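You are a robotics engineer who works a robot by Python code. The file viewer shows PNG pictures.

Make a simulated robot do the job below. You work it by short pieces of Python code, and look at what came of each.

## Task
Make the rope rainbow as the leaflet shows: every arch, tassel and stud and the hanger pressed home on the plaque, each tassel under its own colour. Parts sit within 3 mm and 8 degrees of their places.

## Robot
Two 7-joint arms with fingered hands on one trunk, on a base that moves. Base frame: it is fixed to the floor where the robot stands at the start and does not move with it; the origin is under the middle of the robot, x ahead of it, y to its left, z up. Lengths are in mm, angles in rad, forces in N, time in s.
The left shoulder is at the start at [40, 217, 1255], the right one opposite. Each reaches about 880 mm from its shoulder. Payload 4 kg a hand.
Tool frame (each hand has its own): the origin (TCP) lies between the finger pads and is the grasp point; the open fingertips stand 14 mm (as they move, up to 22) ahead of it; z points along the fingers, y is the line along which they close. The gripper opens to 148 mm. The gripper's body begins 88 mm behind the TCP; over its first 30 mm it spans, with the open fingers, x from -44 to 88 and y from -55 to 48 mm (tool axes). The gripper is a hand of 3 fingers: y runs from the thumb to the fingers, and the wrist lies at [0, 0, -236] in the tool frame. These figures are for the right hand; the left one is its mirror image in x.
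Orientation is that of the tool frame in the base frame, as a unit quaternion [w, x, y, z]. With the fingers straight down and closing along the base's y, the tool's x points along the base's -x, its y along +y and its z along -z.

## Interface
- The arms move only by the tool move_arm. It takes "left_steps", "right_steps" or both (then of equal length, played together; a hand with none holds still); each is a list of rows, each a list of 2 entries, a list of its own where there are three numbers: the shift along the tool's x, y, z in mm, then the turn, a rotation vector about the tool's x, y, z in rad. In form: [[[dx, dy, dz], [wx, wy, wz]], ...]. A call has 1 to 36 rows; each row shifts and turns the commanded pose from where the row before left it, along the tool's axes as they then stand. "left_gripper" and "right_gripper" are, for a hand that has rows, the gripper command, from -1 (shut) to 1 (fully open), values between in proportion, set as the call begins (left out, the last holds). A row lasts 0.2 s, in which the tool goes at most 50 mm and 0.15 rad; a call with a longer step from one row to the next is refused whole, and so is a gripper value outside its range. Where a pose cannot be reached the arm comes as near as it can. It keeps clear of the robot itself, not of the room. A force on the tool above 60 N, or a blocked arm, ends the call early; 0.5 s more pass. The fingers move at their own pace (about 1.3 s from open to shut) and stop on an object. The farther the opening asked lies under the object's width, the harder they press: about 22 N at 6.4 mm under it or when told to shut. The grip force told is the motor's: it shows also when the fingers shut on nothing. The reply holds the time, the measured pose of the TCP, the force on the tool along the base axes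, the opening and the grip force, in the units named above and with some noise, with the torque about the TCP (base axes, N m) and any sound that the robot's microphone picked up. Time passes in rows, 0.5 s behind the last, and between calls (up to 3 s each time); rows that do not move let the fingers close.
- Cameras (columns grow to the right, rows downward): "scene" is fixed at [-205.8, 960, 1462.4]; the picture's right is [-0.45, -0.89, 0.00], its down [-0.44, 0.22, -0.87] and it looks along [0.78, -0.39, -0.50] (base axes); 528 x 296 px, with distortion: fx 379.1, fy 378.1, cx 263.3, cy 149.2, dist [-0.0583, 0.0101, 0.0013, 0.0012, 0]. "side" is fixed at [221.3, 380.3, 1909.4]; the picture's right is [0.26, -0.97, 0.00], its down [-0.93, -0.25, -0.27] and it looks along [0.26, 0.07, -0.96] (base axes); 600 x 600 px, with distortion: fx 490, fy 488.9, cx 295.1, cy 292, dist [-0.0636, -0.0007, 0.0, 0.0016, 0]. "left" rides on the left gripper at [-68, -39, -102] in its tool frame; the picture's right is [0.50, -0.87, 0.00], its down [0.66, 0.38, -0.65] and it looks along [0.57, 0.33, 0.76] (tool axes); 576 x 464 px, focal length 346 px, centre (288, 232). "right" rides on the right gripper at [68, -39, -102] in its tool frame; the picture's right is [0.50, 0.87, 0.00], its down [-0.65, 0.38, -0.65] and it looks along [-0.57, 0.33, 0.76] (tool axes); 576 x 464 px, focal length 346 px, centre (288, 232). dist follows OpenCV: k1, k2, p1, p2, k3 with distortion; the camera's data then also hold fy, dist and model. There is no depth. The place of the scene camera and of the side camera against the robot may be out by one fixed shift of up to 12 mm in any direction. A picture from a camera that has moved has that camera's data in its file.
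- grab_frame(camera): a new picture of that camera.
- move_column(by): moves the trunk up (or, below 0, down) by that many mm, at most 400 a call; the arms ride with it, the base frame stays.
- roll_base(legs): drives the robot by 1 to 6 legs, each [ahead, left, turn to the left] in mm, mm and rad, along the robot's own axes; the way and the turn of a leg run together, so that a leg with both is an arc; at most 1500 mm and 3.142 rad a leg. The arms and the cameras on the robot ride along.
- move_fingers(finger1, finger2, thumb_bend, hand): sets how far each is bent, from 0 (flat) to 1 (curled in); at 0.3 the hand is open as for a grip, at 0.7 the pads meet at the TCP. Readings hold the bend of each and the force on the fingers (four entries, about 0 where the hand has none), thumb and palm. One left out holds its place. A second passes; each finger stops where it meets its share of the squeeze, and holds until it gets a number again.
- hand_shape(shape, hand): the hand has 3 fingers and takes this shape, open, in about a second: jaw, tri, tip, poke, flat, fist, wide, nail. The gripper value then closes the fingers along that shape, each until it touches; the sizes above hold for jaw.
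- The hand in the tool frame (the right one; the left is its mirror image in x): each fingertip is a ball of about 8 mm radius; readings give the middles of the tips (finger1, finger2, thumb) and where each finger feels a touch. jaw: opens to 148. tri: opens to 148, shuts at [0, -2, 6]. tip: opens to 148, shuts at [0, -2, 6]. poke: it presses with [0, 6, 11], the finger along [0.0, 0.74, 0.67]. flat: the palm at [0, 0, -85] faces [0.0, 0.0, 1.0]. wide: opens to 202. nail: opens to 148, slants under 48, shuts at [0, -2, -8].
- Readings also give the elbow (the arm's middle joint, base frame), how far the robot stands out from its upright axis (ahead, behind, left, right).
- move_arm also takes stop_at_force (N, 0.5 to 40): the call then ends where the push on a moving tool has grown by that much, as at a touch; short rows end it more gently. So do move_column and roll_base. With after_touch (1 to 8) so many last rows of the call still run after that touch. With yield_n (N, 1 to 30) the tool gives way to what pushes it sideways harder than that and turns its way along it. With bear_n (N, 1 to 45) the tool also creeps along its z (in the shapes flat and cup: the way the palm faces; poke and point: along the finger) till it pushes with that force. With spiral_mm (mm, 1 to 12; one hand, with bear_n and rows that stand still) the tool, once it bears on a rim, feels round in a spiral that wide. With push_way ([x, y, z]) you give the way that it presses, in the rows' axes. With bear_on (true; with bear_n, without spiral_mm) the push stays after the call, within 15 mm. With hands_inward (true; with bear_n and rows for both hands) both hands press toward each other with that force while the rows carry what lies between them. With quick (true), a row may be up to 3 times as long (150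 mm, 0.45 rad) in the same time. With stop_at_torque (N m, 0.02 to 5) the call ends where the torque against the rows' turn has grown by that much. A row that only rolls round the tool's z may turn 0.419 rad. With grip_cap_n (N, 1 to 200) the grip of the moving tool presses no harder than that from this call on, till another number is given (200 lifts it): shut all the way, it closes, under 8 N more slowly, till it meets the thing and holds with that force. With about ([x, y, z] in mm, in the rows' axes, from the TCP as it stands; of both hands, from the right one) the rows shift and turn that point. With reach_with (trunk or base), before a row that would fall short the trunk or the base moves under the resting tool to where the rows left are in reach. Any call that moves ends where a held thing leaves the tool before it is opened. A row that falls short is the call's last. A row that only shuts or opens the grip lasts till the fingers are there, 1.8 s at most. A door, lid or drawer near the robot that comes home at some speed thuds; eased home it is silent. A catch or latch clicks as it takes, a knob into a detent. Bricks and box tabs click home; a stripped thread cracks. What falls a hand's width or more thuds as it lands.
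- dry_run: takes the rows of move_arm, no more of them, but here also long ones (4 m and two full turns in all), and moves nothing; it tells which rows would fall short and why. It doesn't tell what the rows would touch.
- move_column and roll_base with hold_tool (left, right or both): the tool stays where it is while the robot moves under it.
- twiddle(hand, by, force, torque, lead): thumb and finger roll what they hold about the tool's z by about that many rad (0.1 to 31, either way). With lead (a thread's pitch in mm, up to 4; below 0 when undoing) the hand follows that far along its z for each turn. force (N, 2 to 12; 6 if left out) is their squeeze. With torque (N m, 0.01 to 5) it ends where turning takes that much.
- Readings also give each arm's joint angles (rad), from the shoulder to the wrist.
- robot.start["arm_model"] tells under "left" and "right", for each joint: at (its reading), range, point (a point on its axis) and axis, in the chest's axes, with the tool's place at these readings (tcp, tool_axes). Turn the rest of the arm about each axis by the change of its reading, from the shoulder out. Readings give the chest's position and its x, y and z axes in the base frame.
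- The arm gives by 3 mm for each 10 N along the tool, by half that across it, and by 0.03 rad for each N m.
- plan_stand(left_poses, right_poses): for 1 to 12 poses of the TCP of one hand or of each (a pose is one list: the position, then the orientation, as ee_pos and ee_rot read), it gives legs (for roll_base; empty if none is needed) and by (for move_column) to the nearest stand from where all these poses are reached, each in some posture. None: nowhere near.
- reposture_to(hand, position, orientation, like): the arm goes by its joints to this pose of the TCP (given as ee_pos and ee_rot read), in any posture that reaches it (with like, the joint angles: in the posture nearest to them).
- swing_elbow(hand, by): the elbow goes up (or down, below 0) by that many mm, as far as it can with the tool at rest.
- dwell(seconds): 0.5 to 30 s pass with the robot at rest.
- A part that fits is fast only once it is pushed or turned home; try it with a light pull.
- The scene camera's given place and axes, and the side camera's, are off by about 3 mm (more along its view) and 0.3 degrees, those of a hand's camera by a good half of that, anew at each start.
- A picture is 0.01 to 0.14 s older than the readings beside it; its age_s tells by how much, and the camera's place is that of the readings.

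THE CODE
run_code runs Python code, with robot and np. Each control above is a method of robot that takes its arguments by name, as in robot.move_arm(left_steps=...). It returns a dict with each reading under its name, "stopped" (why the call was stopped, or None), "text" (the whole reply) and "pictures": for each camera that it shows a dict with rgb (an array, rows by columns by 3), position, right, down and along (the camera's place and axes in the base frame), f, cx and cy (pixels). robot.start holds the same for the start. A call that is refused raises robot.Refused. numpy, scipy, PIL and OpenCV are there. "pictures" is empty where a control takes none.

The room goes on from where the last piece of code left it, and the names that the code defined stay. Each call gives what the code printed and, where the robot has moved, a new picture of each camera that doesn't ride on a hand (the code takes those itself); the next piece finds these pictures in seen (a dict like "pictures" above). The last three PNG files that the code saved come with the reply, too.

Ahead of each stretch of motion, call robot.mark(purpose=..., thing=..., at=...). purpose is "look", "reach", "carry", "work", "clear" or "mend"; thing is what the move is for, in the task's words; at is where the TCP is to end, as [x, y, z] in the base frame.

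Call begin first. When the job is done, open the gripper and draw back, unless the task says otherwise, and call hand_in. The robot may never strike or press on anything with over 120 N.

Request:
begin()

```text
The code runs in /workdir/runs/start0.
clock: 0.0
left_ee_pos: [291.7, 437.8, 1074.3]
left_ee_rot: [-0.001, 0.0, 1.0, -0.001]
left_contact_force: [-0.4, 0.1, -0.2]
left_moment: [0.01, 0.0, -0.01]
left_finger_gap: 147.8
left_grip_force: 0.0
left_shape: jaw
left_bend: [0.3, 0.3, 0.3]
left_finger forces: [0.1, 0.0, 0.1, 0.0, 0.0, 0.0]
left_fingertips: [[-71.3, 40.2, 6.6], [70.5, 40.8, 5.6], [-0.6, -82.6, 6.5]]
left_joint angles: [0.269, 1.831, -0.255, 2.274, -1.888, 1.71, -1.471]
left_elbow: [44.6, 571.6, 1346.0]
right_ee_pos: [380.6, 50.6, 1133.4]
right_ee_rot: [-0.001, 0.001, 1.0, 0.0]
right_contact_force: [-0.5, 0.2, -0.8]
right_moment: [-0.01, -0.02, -0.01]
right_finger_gap: 147.9
right_grip_force: 0.0
right_shape: jaw
right_bend: [0.3, 0.3, 0.3]
right_finger forces: [0.0, 0.1, 0.0, 0.0, 0.0, 0.0]
right_fingertips: [[71.0, 41.3, 5.7], [-71.4, 40.4, 6.9], [0.4, -81.5, 6.4]]
right_joint angles: [1.794, 0.119, -1.442, 1.841, -1.995, 2.033, 2.641]
right_elbow: [396.2, -231.6, 1339.3]
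trunk travel left (down, up): [-425.0, 81.0]
robot x, y, heading: [1.1, -1.0, 0.002]
stands out: [470.0, 276.0, 651.0, 287.0]
chest position: [5.0, 2.7, 1253.9]
chest axes: [[1.0, 0.0, -0.0034], [0.0, 1.0, -0.0022], [0.0034, 0.0022, 1.0]]
at 0 s; pictures: scene, side
```

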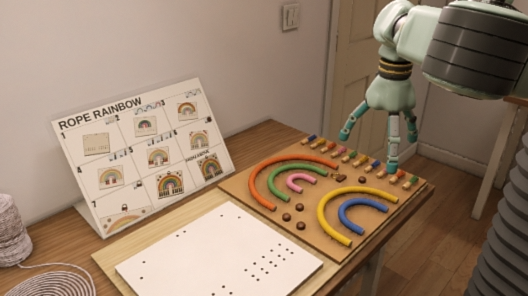

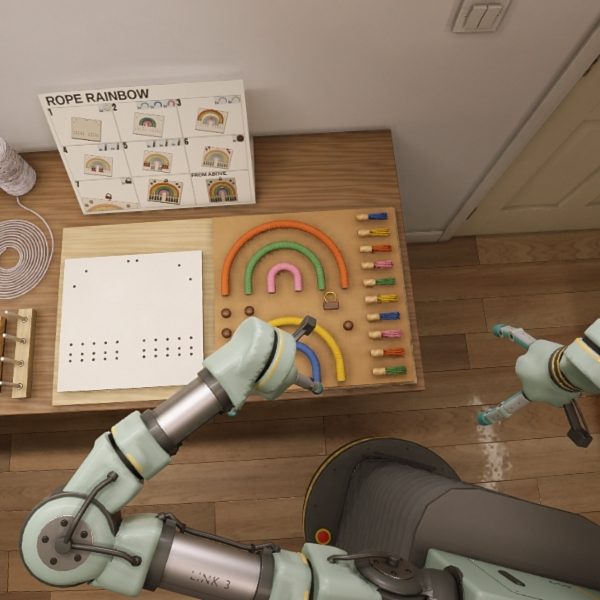

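```python
import numpy as np, cv2
from PIL import Image
print(robot.start.keys())
for k,v in robot.start['pictures'].items():
    print(k,{a:(b if a!='rgb' else b.shape) for a,b in v.items()})
def save(img,name,box=None,s=1):
    a=img
    if box: a=a[box[1]:box[3],box[0]:box[2]]
    a=cv2.resize(a,None,fx=s,fy=s,interpolation=cv2.INTER_CUBIC)
    Image.fromarray(a).save(name)
P=robot.start['pictures']
save(P['scene']['rgb'],'a.png',(40,65,250,245),6)
save(P['side']['rgb'],'b.png',(30,70,270,225),5)
save(P['side']['rgb'],'c.png',(40,195,440,415),3.5)
print(robot.start['arm_model'])
```

```text
dict_keys(['stopped', 'text', 'clock', 'left_ee_pos', 'left_ee_rot', 'left_contact_force', 'left_moment', 'left_finger_gap', 'left_grip_force', 'left_shape', 'left_bend', 'left_finger forces', 'left_fingertips', 'left_joint angles', 'left_elbow', 'right_ee_pos', 'right_ee_rot', 'right_contact_force', 'right_moment', 'right_finger_gap', 'right_grip_force', 'right_shape', 'right_bend', 'right_finger forces', 'right_fingertips', 'right_joint angles', 'right_elbow', 'trunk travel left (down, up)', 'robot x, y, heading', 'stands out', 'chest position', 'chest axes', 'pictures', 'arm_model'])
scene {'position': array([-205.8,  960. , 1462.4]), 'right': array([-0.4462, -0.8949,  0.    ]), 'down': array([-0.4435,  0.2211, -0.8686]), 'along': array([ 0.7773, -0.3876, -0.4955]), 'f': 379.1, 'cx': 263.3, 'cy': 149.2, 'fy': 378.1, 'dist': array([-0.0583,  0.0101,  0.0013,  0.0012,  0.    ]), 'model': 'radial', 'age_s': 0.047, 'rgb': (296, 528, 3)}
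right {'position': array([ 312. ,   12.2, 1236.1]), 'right': array([-0.4989,  0.8666,  0.0011]), 'down': array([0.6575, 0.3776, 0.652 ]), 'along': array([ 0.5646,  0.326 , -0.7582]), 'f': 346.4, 'cx': 288.0, 'cy': 232.0, 'age_s': 0.019, 'rgb': (464, 576, 3)}
left {'position': array([ 358.1,  398.5, 1176.5]), 'right': array([-0.4982, -0.8671,  0.0026]), 'down': array([-0.6549,  0.3783,  0.6541]), 'along': array([-0.5682,  0.3242, -0.7564]), 'f': 346.4, 'cx': 288.0, 'cy': 232.0, 'age_s': 0.017, 'rgb': (464, 576, 3)}
side {'position': array([ 221.3,  380.3, 1909.4]), 'right': array([ 0.2612, -0.9653,  0.    ]), 'down': array([-0.9302, -0.2518, -0.2671]), 'along': array([ 0.2578,  0.0698, -0.9637]), 'f': 490.0, 'cx': 295.1, 'cy': 292.0, 'fy': 488.9, 'dist': array([-0.0636, -0.0007,  0.    ,  0.0016,  0.    ]), 'model': 'radial', 'age_s': 0.039, 'rgb': (600, 600, 3)}
{'left': {'at': [0.26861, 1.83172, -0.25569, 2.27416, -1.88775, 1.71007, -1.47184], 'range': [[-1.15192, 2.96706], [-0.40143, 2.56563], [-2.56563, 2.56563], [0.03491, 2.51327], [-2.86234, 2.86234], [-2.86234, 2.86234], [-3.00197, 3.00197]], 'point': [[35.8, 143.7, 1.3], [35.8, 213.8, 1.4], [28.2, 319.6, 28.9], [40.4, 568.5, 93.7], [129.9, 540.8, 87.2], [282.0, 432.2, 60.1], [282.3, 432.3, 5.1]], 'axis': [[0.0, -1.0, -0.0022], [0.9633, -0.0006, 0.2686], [0.0693, -0.9656, -0.2506], [0.0075, 0.2517, -0.9678], [-0.8056, 0.5749, 0.1432], [0.0825, 0.8603, 0.5032], [-0.0056, -0.0029, 1.0]], 'slides': [False, False, False, False, False, False, False], 'tcp': [283.4, 432.9, -175.6], 'tool_axes': [[-1.0, -0.0003, -0.0056], [-0.0003, 1.0, 0.0029], [0.0056, 0.0029, -1.0]]}, 'right': {'at': [1.7942, 0.11798, -1.44234, 1.84185, -1.99543, 2.03331, 2.64138], 'range': [[-1.15192, 2.96706], [-0.40143, 2.56563], [-2.56563, 2.56563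], [0.03491, 2.51327], [-2.86234, 2.86234], [-2.86234, 2.86234], [-3.00197, 3.00197]], 'point': [[35.8, -149.1, 0.6], [35.8, -219.3, 0.5], [141.8, -232.2, 24.9], [391.7, -232.8, 86.5], [404.7, -141.2, 102.0], [371.2, 44.0, 118.6], [371.4, 44.2, 63.6]], 'axis': [[0.0, -1.0, -0.0022], [0.2248, 0.0021, -0.9744], [0.9676, -0.1181, 0.223], [-0.2376, -0.1292, 0.9627], [-0.1773, 0.9802, 0.0878], [-0.7575, 0.4181, -0.5014], [0.0039, 0.0042, -1.0]], 'slides': [False, False, False, False, False, False, False], 'tcp': [372.1, 45.0, -117.1], 'tool_axes': [[-1.0, 0.001, -0.0039], [0.001, 1.0, 0.0042], [0.0039, 0.0042, -1.0]]}}
at 0 s; pictures: a.png, b.png, c.png
```

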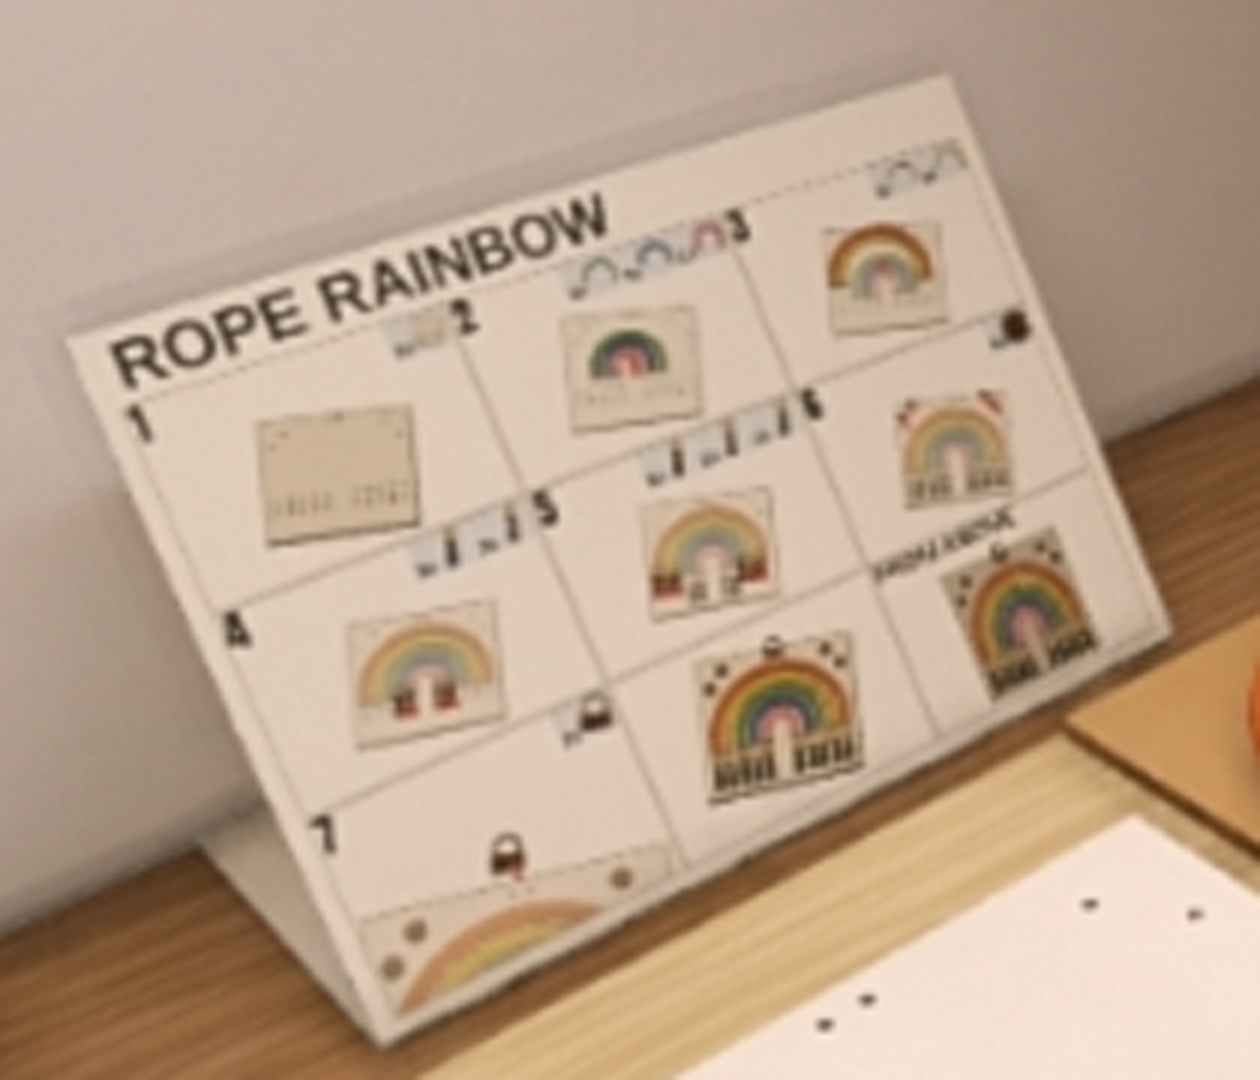

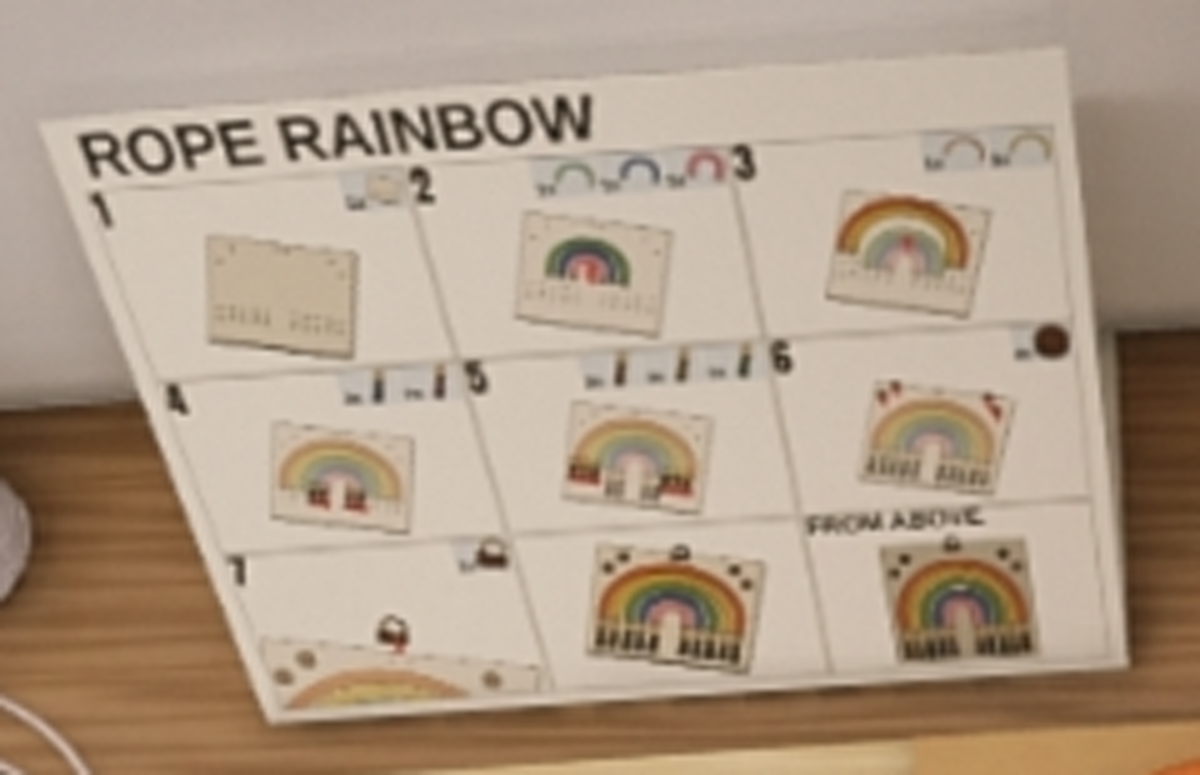

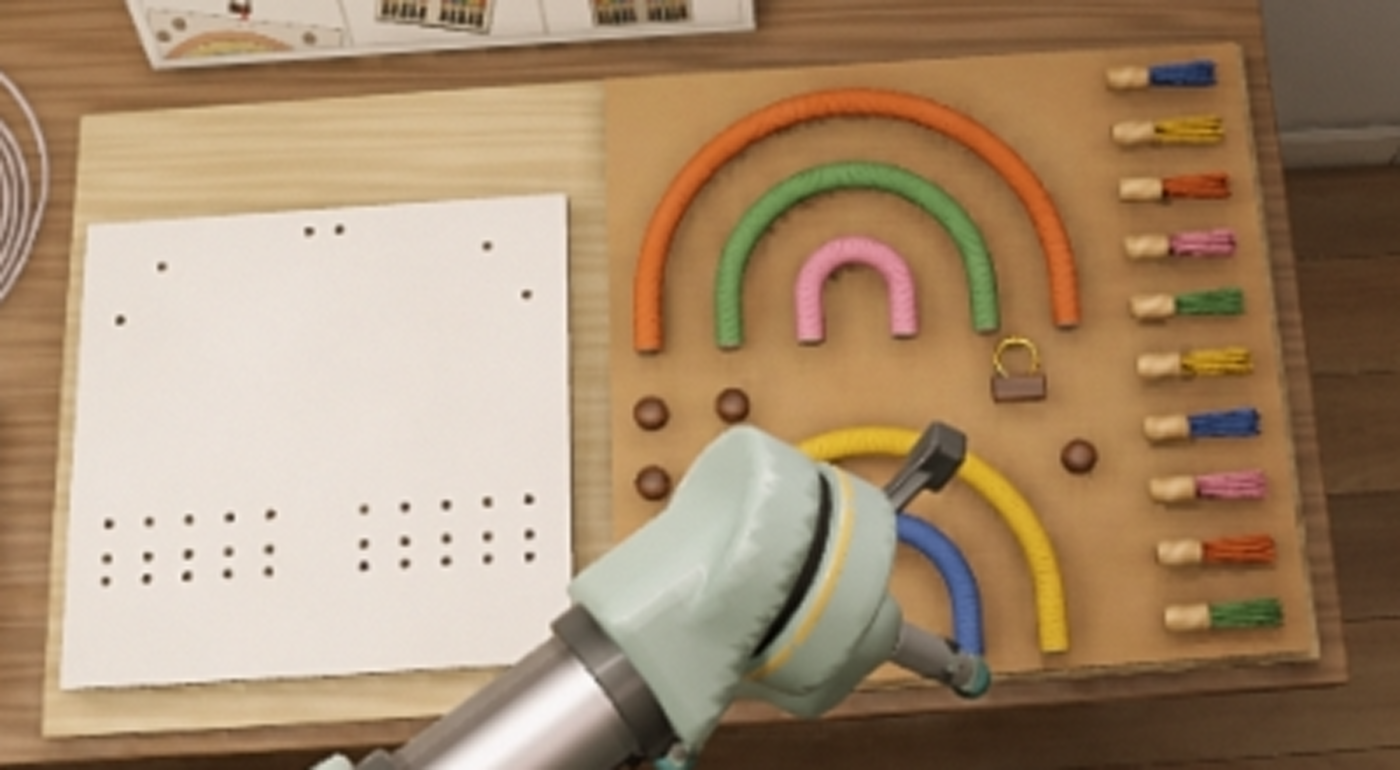

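```python
save(P['left']['rgb'],'a.png',None,2)
save(P['right']['rgb'],'b.png',None,2)
save(P['scene']['rgb'],'c.png',(85,115,445,296),4)
```

```text
at 0 s; pictures: a.png, b.png, c.png
```

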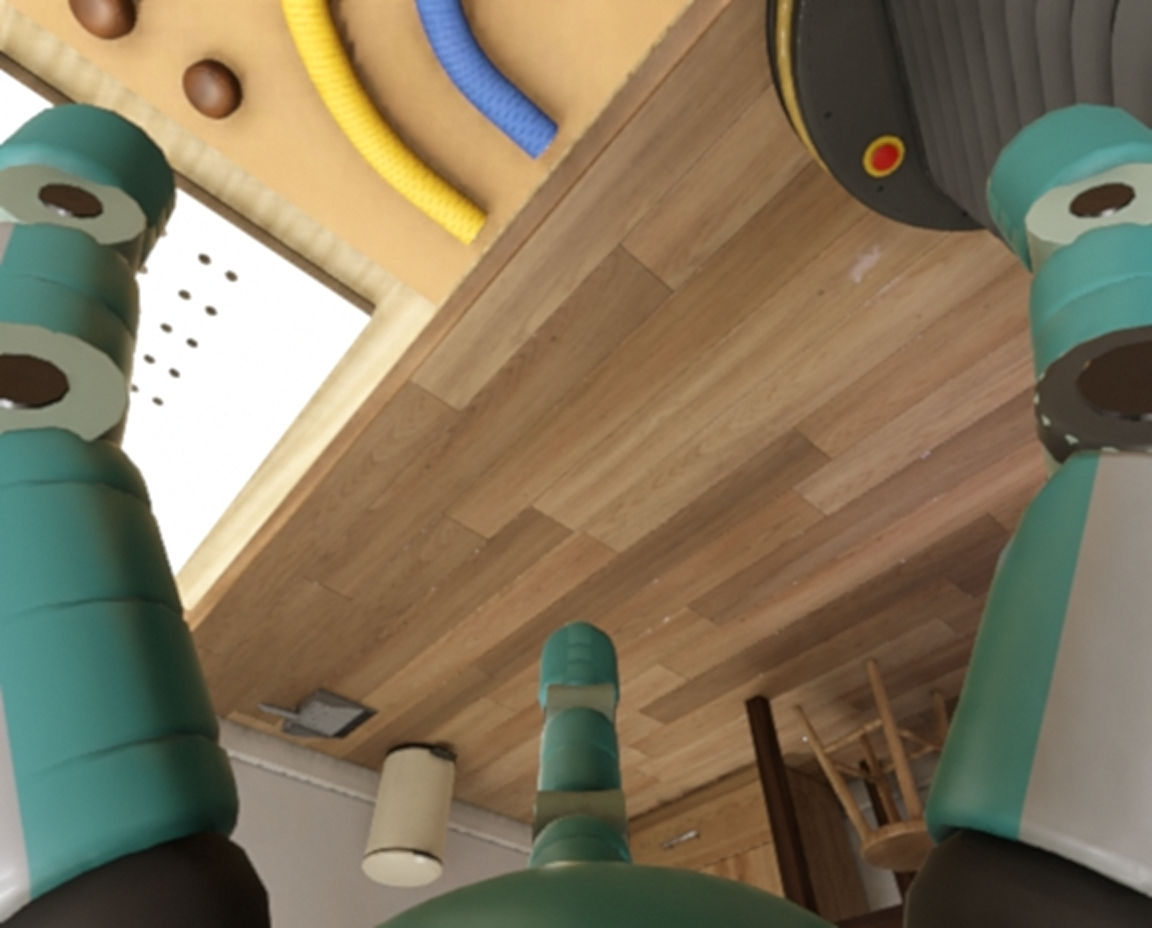

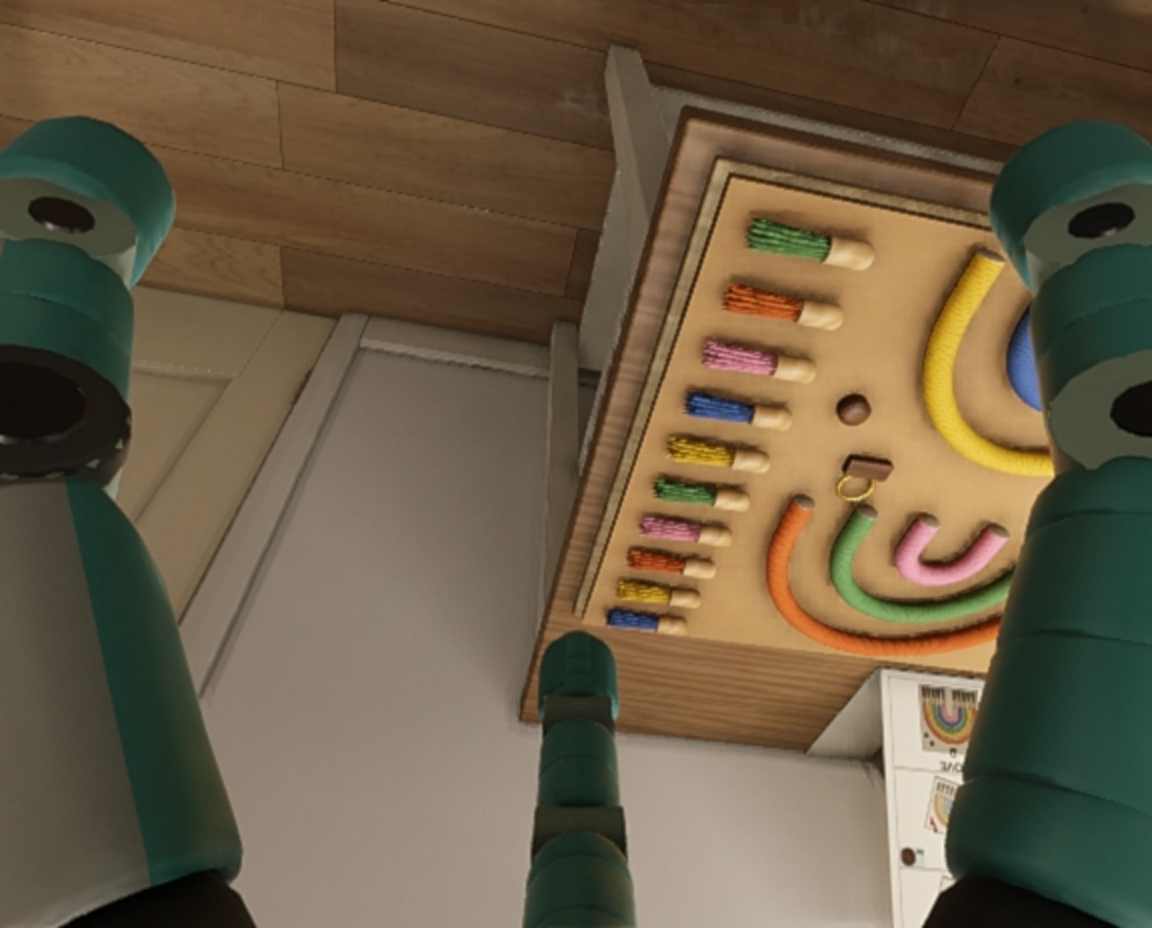

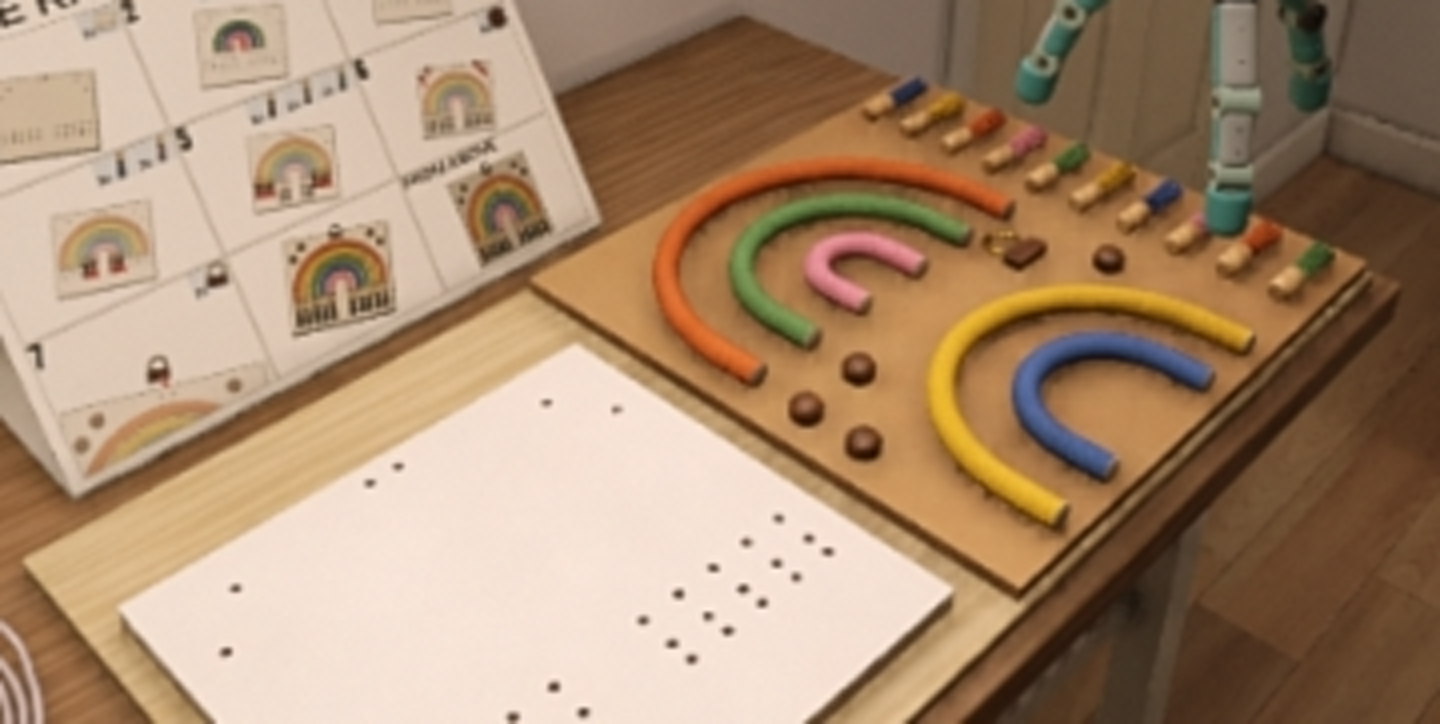

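```python
from scipy.spatial.transform import Rotation as Rot
from scipy.optimize import least_squares
import time
def grab(cam,n=1):
    acc=None
    for i in range(n):
        r=robot.grab_frame(camera=cam)
        p=r['pictures'][cam]
        acc=p['rgb'].astype(float) if acc is None else acc+p['rgb']
    p=dict(p); p['rgb']=np.clip(acc/n+0.5,0,255).astype(np.uint8); p['fl']=acc/n
    p['reply']={k:v for k,v in r.items() if k!='pictures'}
    return p
t=time.time()
r=robot.grab_frame(camera='side'); print(r.keys()); print(r['text']); print(time.time()-t)
S0=grab('side',8); C0=grab('scene',8); L0=grab('left',4); R0=grab('right',4)
print(time.time()-t, S0['reply'].get('clock'), R0['reply'].get('clock'))
save(S0['rgb'],'a.png',(205,200,425,400),6)
save(C0['rgb'],'b.png',(220,125,445,270),6)
save(R0['rgb'],'c.png',(280,80,530,340),5)
```

```text
dict_keys(['stopped', 'text', 'taken', 'pictures'])
taken
1.4664638042449951
17.332990646362305 None None
at 0 s; pictures: a.png, b.png, c.png
```

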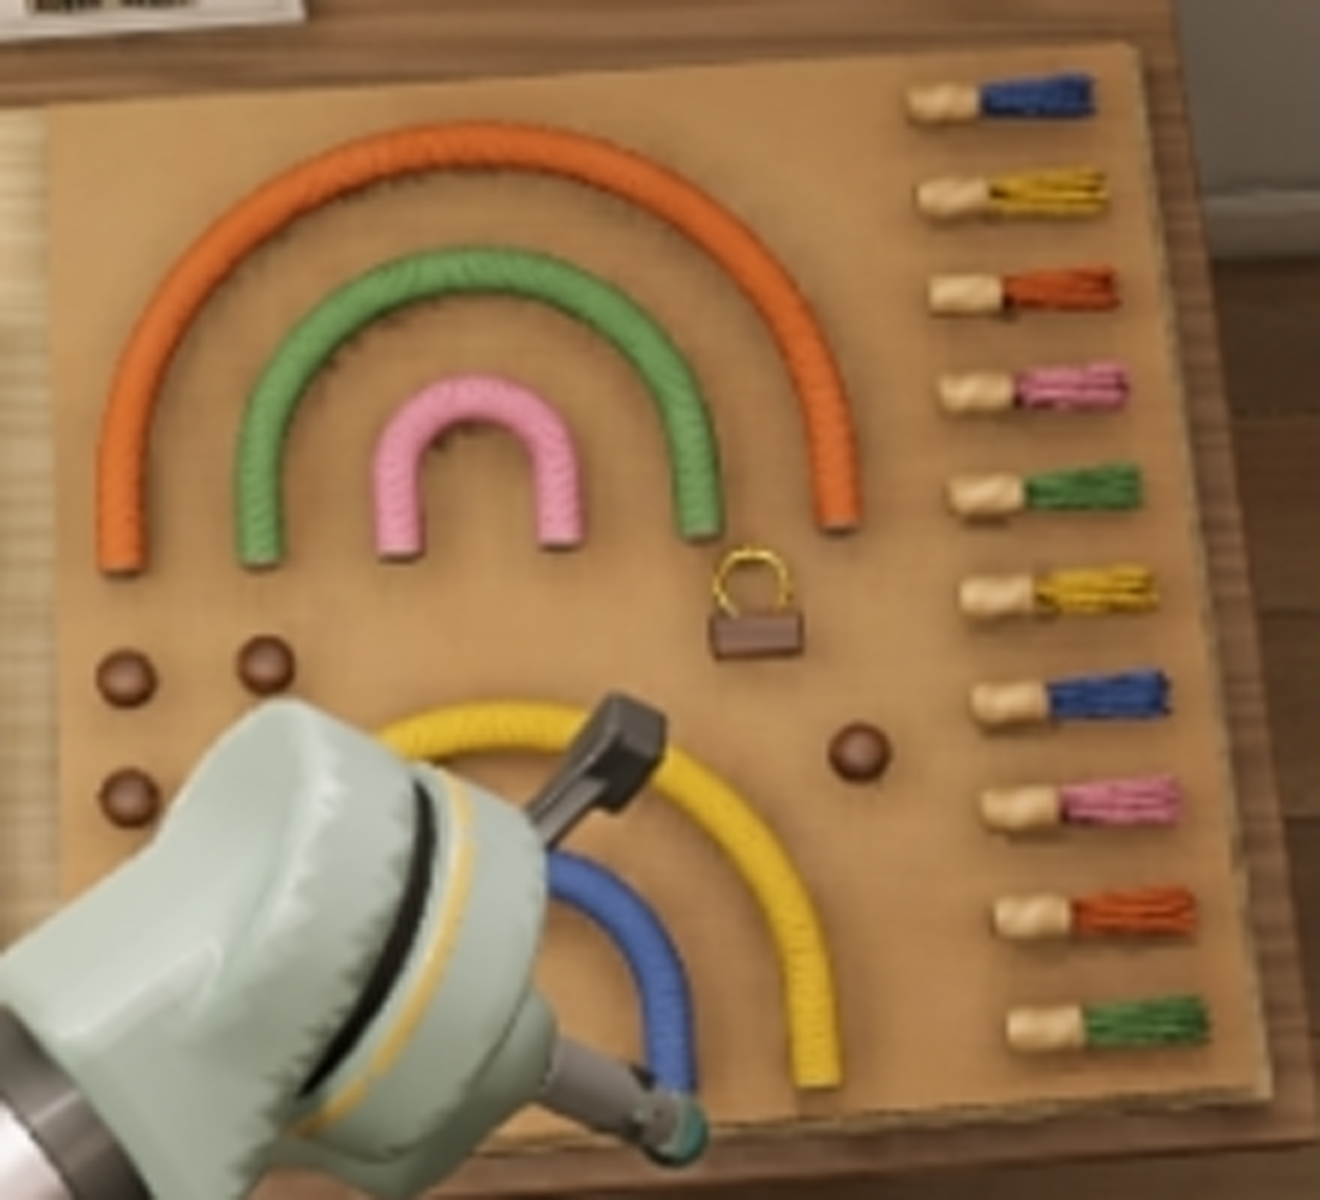

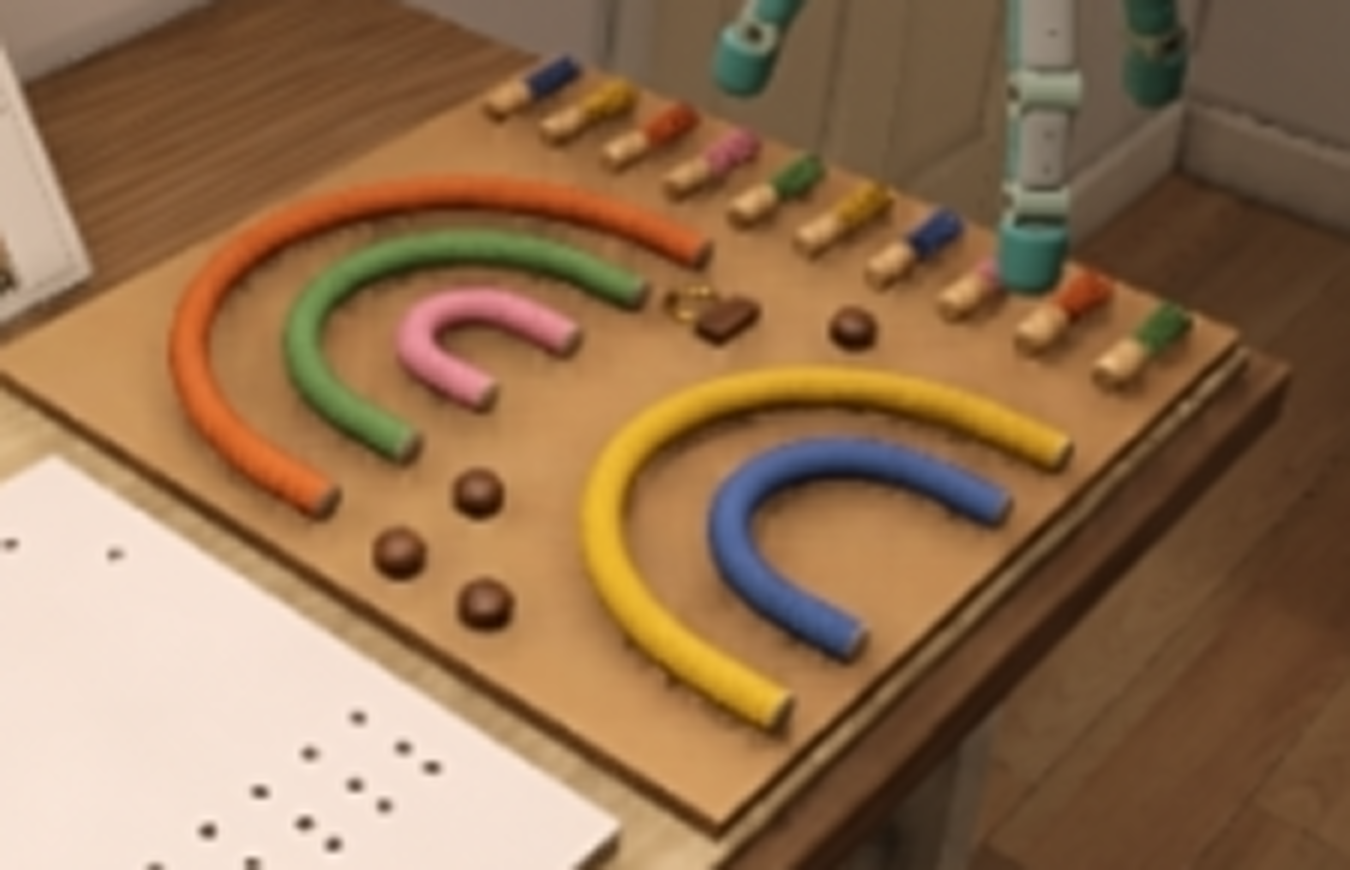

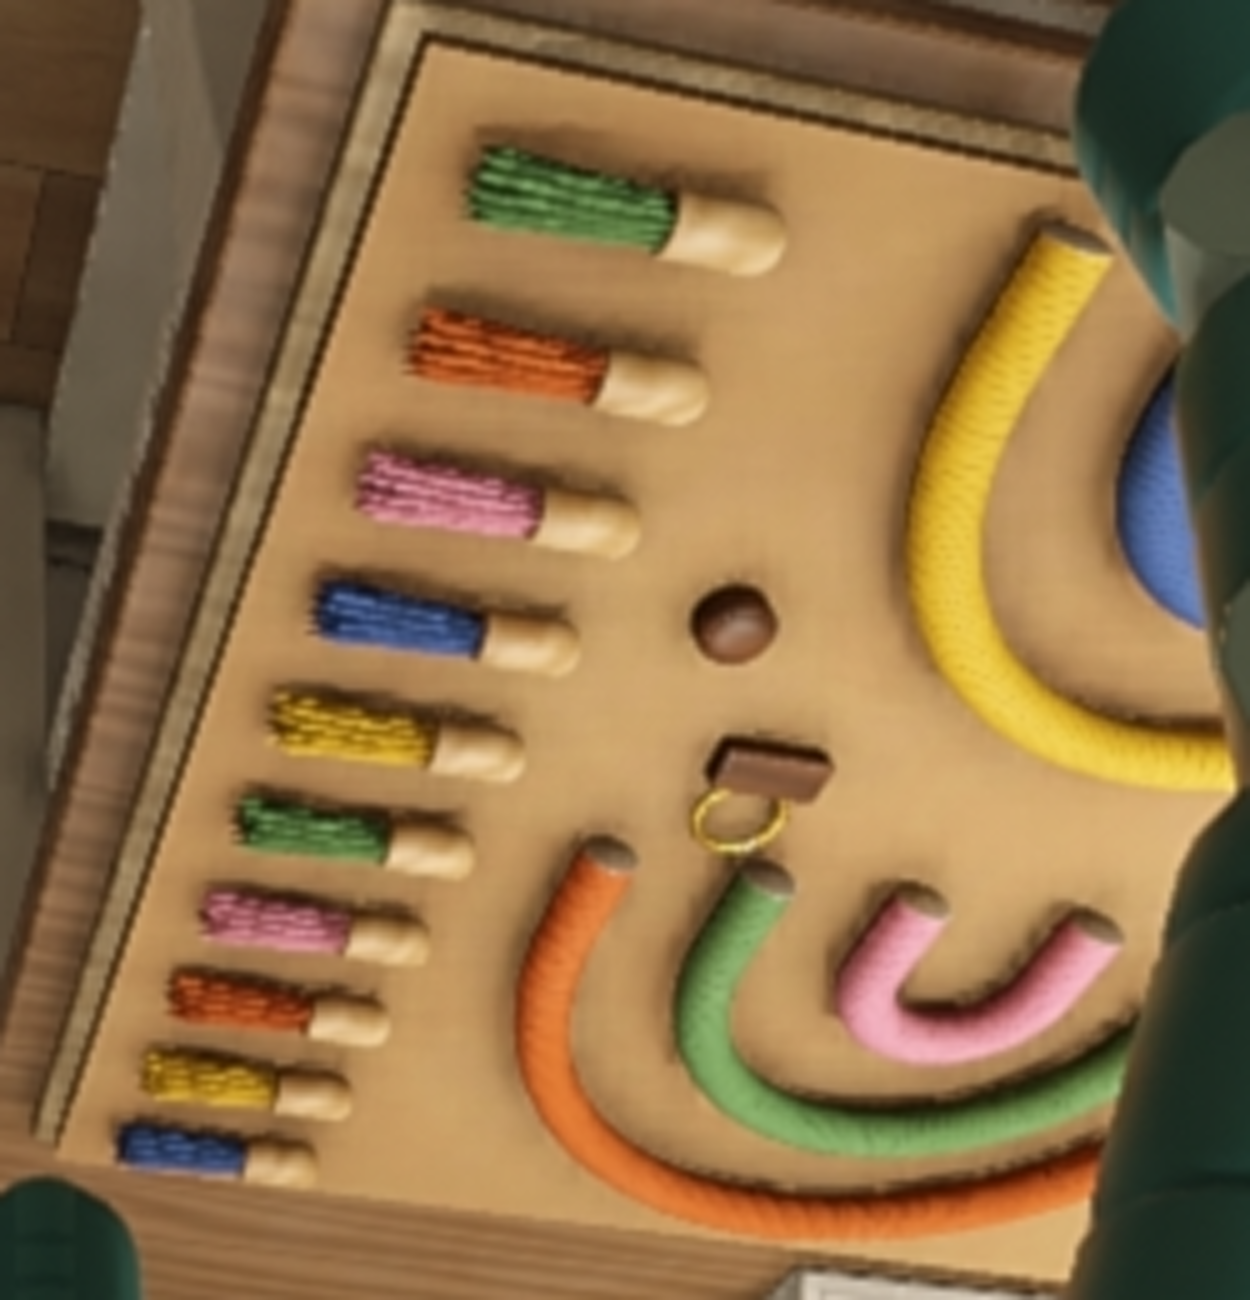

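```python
def camK(p):
    return np.array([[p['f'],0,p['cx']],[0,p.get('fy',p['f']),p['cy']],[0,0,1.]]), np.array(p.get('dist',np.zeros(5)),float)
def camR(p):
    M=np.array([p['right'],p['down'],p['along']],float)
    U,_,Vt=np.linalg.svd(M); return U@Vt
def rays(p,uv):
    K,d=camK(p); uv=np.array(uv,float).reshape(-1,1,2)
    n=cv2.undistortPoints(uv,K,d).reshape(-1,2)
    v=np.c_[n,np.ones(len(n))]@camR(p)
    return v/np.linalg.norm(v,axis=1,keepdims=True)
def proj(p,X):
    K,d=camK(p); X=np.array(X,float).reshape(-1,3)
    c=(X-p['position'])@camR(p).T
    uv,_=cv2.projectPoints(c,np.zeros(3),np.zeros(3),K,d)
    return uv.reshape(-1,2)
def onz(p,uv,z):
    v=rays(p,uv); t=(z-p['position'][2])/v[:,2]
    return p['position']+v*t[:,None]
def tri(obs):
    A=np.zeros((3,3));b=np.zeros(3)
    for p,uv in obs:
        v=rays(p,uv)[0]; M=np.eye(3)-np.outer(v,v); A+=M; b+=M@p['position']
    X=np.linalg.solve(A,b)
    return X,[np.round(proj(p,X)[0]-uv,2) for p,uv in obs]
from scipy import ndimage as ndi
def holes(p,poly,k=9,th=25,rad=3):
    g=(p['fl'] if 'fl' in p else p['rgb'].astype(float)).mean(2).astype(np.float32)
    bg=cv2.morphologyEx(g,cv2.MORPH_CLOSE,cv2.getStructuringElement(cv2.MORPH_ELLIPSE,(k,k)))
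    d=bg-g
    m=np.zeros(g.shape,np.uint8); cv2.fillPoly(m,[np.array(poly,np.int32)],1)
    lab,n=ndi.label((d>th)&(m>0)&(bg>170))
    out=[]
    for i in range(1,n+1):
        mm=ndi.binary_dilation(lab==i,iterations=1)
        w=np.clip(d,0,None)*mm
        ys,xs=np.nonzero(mm)
        out.append([(xs*w[ys,xs]).sum()/w.sum(),(ys*w[ys,xs]).sum()/w.sum(),(lab==i).sum()])
    return np.array(out)
hs=holes(S0,[(67,262),(199,253),(201,362),(175,383),(60,388)])
hc=holes(C0,[(120,267),(229,205),(318,264),(275,295),(145,295)])
hl=holes(L0,[(72,120),(90,105),(175,155),(95,270),(66,215)],k=13)
np.set_printoptions(precision=2,suppress=True,linewidth=160)
print(hs);print(hc);print(hl)
```

```text
[[136.49 260.14   9.  ]
 [127.86 260.72   8.  ]
 [178.72 264.85   8.  ]
 [ 85.8  270.75   8.  ]
 [190.   278.7    9.  ]
 [ 73.9  286.04   9.  ]
 [190.63 337.22   9.  ]
 [178.78 337.99   9.  ]
 [155.27 339.44  11.  ]
 [167.01 338.81   9.  ]
 [143.56 340.08   8.  ]
 [116.81 341.54  10.  ]
 [105.15 342.38   9.  ]
 [ 82.15 343.62   9.  ]
 [ 93.52 343.04   8.  ]
 [ 70.64 344.23   9.  ]
 [190.78 347.26  10.  ]
 [167.08 348.41  10.  ]
 [178.83 347.85   9.  ]
 [155.24 349.21  10.  ]
 [143.53 349.99  10.  ]
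 [116.45 351.52  12.  ]
 [104.81 352.17   9.  ]
 [ 81.77 353.61   9.  ]
 [ 93.33 352.89  11.  ]
 [190.83 353.59   9.  ]
 [ 70.08 354.2    9.  ]
 [178.89 354.2    9.  ]
 [155.25 355.54  11.  ]
 [167.01 354.81   9.  ]
 [143.5  356.28  11.  ]
 [104.57 358.45  12.  ]
 [116.25 357.81   9.  ]
 [ 92.98 359.17   9.  ]
 [ 69.73 360.59   9.  ]
 [ 81.45 359.9   10.  ]]
[[221.18 215.26   6.  ]
 [238.71 216.93   7.  ]
 [184.05 231.18   6.  ]
 [177.02 235.31   6.  ]
 [279.23 244.18   8.  ]
 [286.75 249.18   8.  ]
 [271.21 250.13   9.  ]
 [291.52 252.48   8.  ]
 [278.72 255.32   9.  ]
 [262.87 256.52   6.  ]
 [283.6  258.85   7.  ]
 [143.44 261.62   8.  ]
 [270.37 261.83   9.  ]
 [254.21 263.05   9.  ]
 [275.11 265.23   8.  ]
 [261.62 268.66   8.  ]
 [245.37 269.65  10.  ]
 [266.51 272.22  10.  ]
 [252.57 275.41  10.  ]
 [141.03 277.59   8.  ]
 [257.46 279.31  10.  ]
 [223.04 286.25   9.  ]
 [230.44 292.75  10.  ]
 [212.76 293.87  10.  ]]
[[ 81.81 116.91   6.  ]
 [101.77 129.1   34.  ]
 [ 71.53 134.77  11.  ]
 [115.16 137.64  32.  ]
 [ 91.81 146.93  28.  ]
 [105.   154.97  27.  ]
 [ 82.68 163.56  26.  ]
 [ 95.57 171.02  25.  ]
 [ 74.15 179.14  24.  ]
 [ 86.7  186.07  23.  ]
 [ 67.04 193.84   8.  ]
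 [ 78.41 200.21  21.  ]]
at 0 s; pictures: none, as the robot has not moved
```

```python
pairs=[(2,0),(4,1),(0,2),(1,3),(6,4),(16,5),(25,7),(7,6),(9,9),(8,13),(10,16),(3,11),(5,19),(11,21),(12,23),(30,20)]
for a,b in pairs:
    X,e=tri([(S0,hs[a,:2]),(C0,hc[b,:2])]); print(a,b,X,e)
print()
for a,b in [(16,1),(25,3),(18,4),(27,5),(17,6),(29,7),(19,8),(28,9),(30,11)]:
    X,e=tri([(S0,hs[a,:2]),(L0,hl[b,:2])]); print(a,b,X,e)
```

```text
2 0 [494.85 727.85 857.73] [array([0.23, 0.33]), array([-0.33, -0.16])]
4 1 [469.83 691.95 858.08] [array([0.34, 0.51]), array([-0.51, -0.23])]
0 2 [480.87 826.55 856.08] [array([0.22, 0.28]), array([-0.31, -0.15])]
1 3 [474.3  845.37 856.18] [array([0.25, 0.31]), array([-0.34, -0.17])]
6 4 [342.93 648.29 858.11] [array([0.37, 0.66]), array([-0.68, -0.29])]
16 5 [321.92 640.98 858.1 ] [array([0.39, 0.71]), array([-0.74, -0.32])]
25 7 [308.75 636.55 857.93] [array([0.4 , 0.75]), array([-0.78, -0.33])]
7 6 [334.49 672.87 858.12] [array([0.37, 0.63]), array([-0.67, -0.29])]
9 9 [326.03 697.49 857.52] [array([0.35, 0.59]), array([-0.64, -0.29])]
8 13 [317.86 722.13 857.02] [array([0.38, 0.62]), array([-0.69, -0.31])]
10 16 [309.56 746.51 857.08] [array([0.41, 0.67]), array([-0.75, -0.34])]
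3 11 [426.47 932.42 855.22] [array([0.19, 0.22]), array([-0.27, -0.13])]
5 19 [385.11 945.9  854.49] [array([0.22, 0.25]), array([-0.33, -0.16])]
11 21 [290.92 803.45 855.57] [array([0.4, 0.6]), array([-0.72, -0.33])]
12 23 [282.32 828.1  855.49] [array([0.37, 0.54]), array([-0.66, -0.31])]
30 20 [275.9  734.9  856.44] [array([0.4 , 0.69]), array([-0.79, -0.35])]

16 1 [322.67 647.91 828.97] [array([0.23, 1.62]), array([-3.72, -1.61])]
25 3 [309.03 642.88 829.86] [array([0.34, 1.69]), array([-3.84, -1.48])]
18 4 [314.13 673.09 829.91] [array([0.22, 1.66]), array([-3.73, -1.53])]
27 5 [300.47 667.88 830.95] [array([0.32, 1.74]), array([-3.86, -1.42])]
17 6 [305.66 697.71 831.25] [array([0.21, 1.74]), array([-3.82, -1.47])]
29 7 [291.95 692.85 831.71] [array([0.3 , 1.79]), array([-3.87, -1.35])]
19 8 [296.89 722.62 832.  ] [array([0.2, 1.7]), array([-3.66, -1.34])]
28 9 [283.37 717.47 832.73] [array([0.28, 1.77]), array([-3.73, -1.24])]
30 11 [274.77 742.11 833.6 ] [array([0.26, 1.75]), array([-3.6 , -1.14])]
at 0 s; pictures: none, as the robot has not moved
```

```python
def grid(p,name,box,s,step=10,marks=None):
    a=p['rgb'][box[1]:box[3],box[0]:box[2]]
    a=cv2.resize(a,None,fx=s,fy=s,interpolation=cv2.INTER_CUBIC).copy()
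    if step:
        for x in range((box[0]//step+1)*step,box[2],step):
            X=int((x-box[0]+0.5)*s); cv2.line(a,(X,0),(X,8),(255,255,255),1); cv2.putText(a,str(x),(X-12,20),0,0.38,(255,255,255),1)
        for y in range((box[1]//step+1)*step,box[3],step):
            Y=int((y-box[1]+0.5)*s); cv2.line(a,(0,Y),(8,Y),(255,255,255),1); cv2.putText(a,str(y),(10,Y+4),0,0.38,(255,255,255),1)
    if marks is not None:
        for m in marks:
            if np.all(np.abs(m)<5000): cv2.circle(a,(int(round((m[0]-box[0]+0.5)*s-0.5)),int(round((m[1]-box[1]+0.5)*s-0.5))),2,(0,255,255),-1)
    Image.fromarray(a).save(name)
def blob(p,uv,r,ref=None):
    # dark blob centroid near uv
    g=p['fl'][...,0]
    x0,y0=int(uv[0]-r),int(uv[1]-r)
    x0=max(x0,0);y0=max(y0,0)
    sub=cv2.resize(p['fl'][y0:int(uv[1]+r)+1,x0:int(uv[0]+r)+1].astype(np.float32),None,fx=8,fy=8,interpolation=cv2.INTER_CUBIC)
    gg=sub[...,1]; bg=np.median(np.r_[gg[0],gg[-1],gg[:,0],gg[:,-1]]); lo=np.percentile(gg,8)
    m=ndi.binary_fill_holes(gg<(bg+lo)/2); lab,n=ndi.label(m)
    k=np.argmax(ndi.sum(m,lab,range(1,n+1)))+1
    m=(lab==k).astype(np.uint8); c=cv2.convexHull(max(cv2.findContours(m,cv2.RETR_EXTERNAL,cv2.CHAIN_APPROX_NONE)[0],key=len))
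    M=cv2.moments(c)
    return np.array([x0+(M['m10']/M['m00']+0.5)/8-0.5,y0+(M['m01']/M['m00']+0.5)/8-0.5,2*np.sqrt(M['m00']/np.pi)/8])
st={}
st['A']=[(S0,blob(S0,(226,312.5),8)),(C0,blob(C0,(286,217),7))]
st['B']=[(S0,blob(S0,(249,310.3),8)),(C0,blob(C0,(299.3,206.7),7))]
st['C']=[(S0,blob(S0,(226,332.5),6)),(C0,blob(C0,(300.5,225.3),7)),(L0,blob(L0,(105.5,44),20))]
st['D']=[(S0,blob(S0,(347.8,325),8)),(C0,blob(C0,(361.8,179.2),7)),(R0,blob(R0,(426.5,204.3),12))]
for k,v in st.items():
    print(k,[b for p,b in v]); print(tri([(p,b[:2]) for p,b in v[:2]]))
    if len(v)>2: print(tri([(p,b[:2]) for p,b in v[1:]]), tri([(p,b[:2]) for p,b in v[::2]]))
grid(L0,'a.png',(0,0,300,240),4.5)
grid(S0,'b.png',(470,300,600,440),8)
grid(C0,'c.png',(325,90,435,190),10)
```

```text
A [array([225.76, 312.87,  10.33]), array([286.17, 217.12,   8.95])]
(array([414.81, 589.82, 860.69]), [array([0.35, 0.62]), array([-0.59, -0.25])])
B [array([249.01, 310.66,  10.34]), array([299.28, 207.09,   8.6 ])]
(array([432.8 , 541.69, 861.84]), [array([0.34, 0.61]), array([-0.57, -0.23])])
C [array([226.38, 332.87,  10.39]), array([300.47, 225.73,   9.3 ]), array([106.6 ,  43.56,  29.98])]
(array([372.28, 575.16, 860.74]), [array([0.38, 0.69]), array([-0.68, -0.28])])
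(array([374.96, 567.67, 852.49]), [array([1.25, 0.75]), array([-4.64, -1.27])]) (array([376.63, 583.13, 819.57]), [array([0.03, 1.32]), array([-3.31, -2.25])])
D [array([347.94, 325.32,  10.59]), array([361.86, 179.73,   7.85]), array([426.02, 203.99,  16.5 ])]
(array([456.39, 324.08, 864.74]), [array([0.44, 0.9 ]), array([-0.76, -0.25])])
(array([460.87, 314.34, 856.05]), [array([0.54, 0.62]), array([-0.3 ,  1.67])]) (array([463.78, 324.18, 841.5 ]), [array([ 0.08, -0.17]), array([ 0.23, -0.22])])
at 0 s; pictures: a.png, b.png, c.png
```

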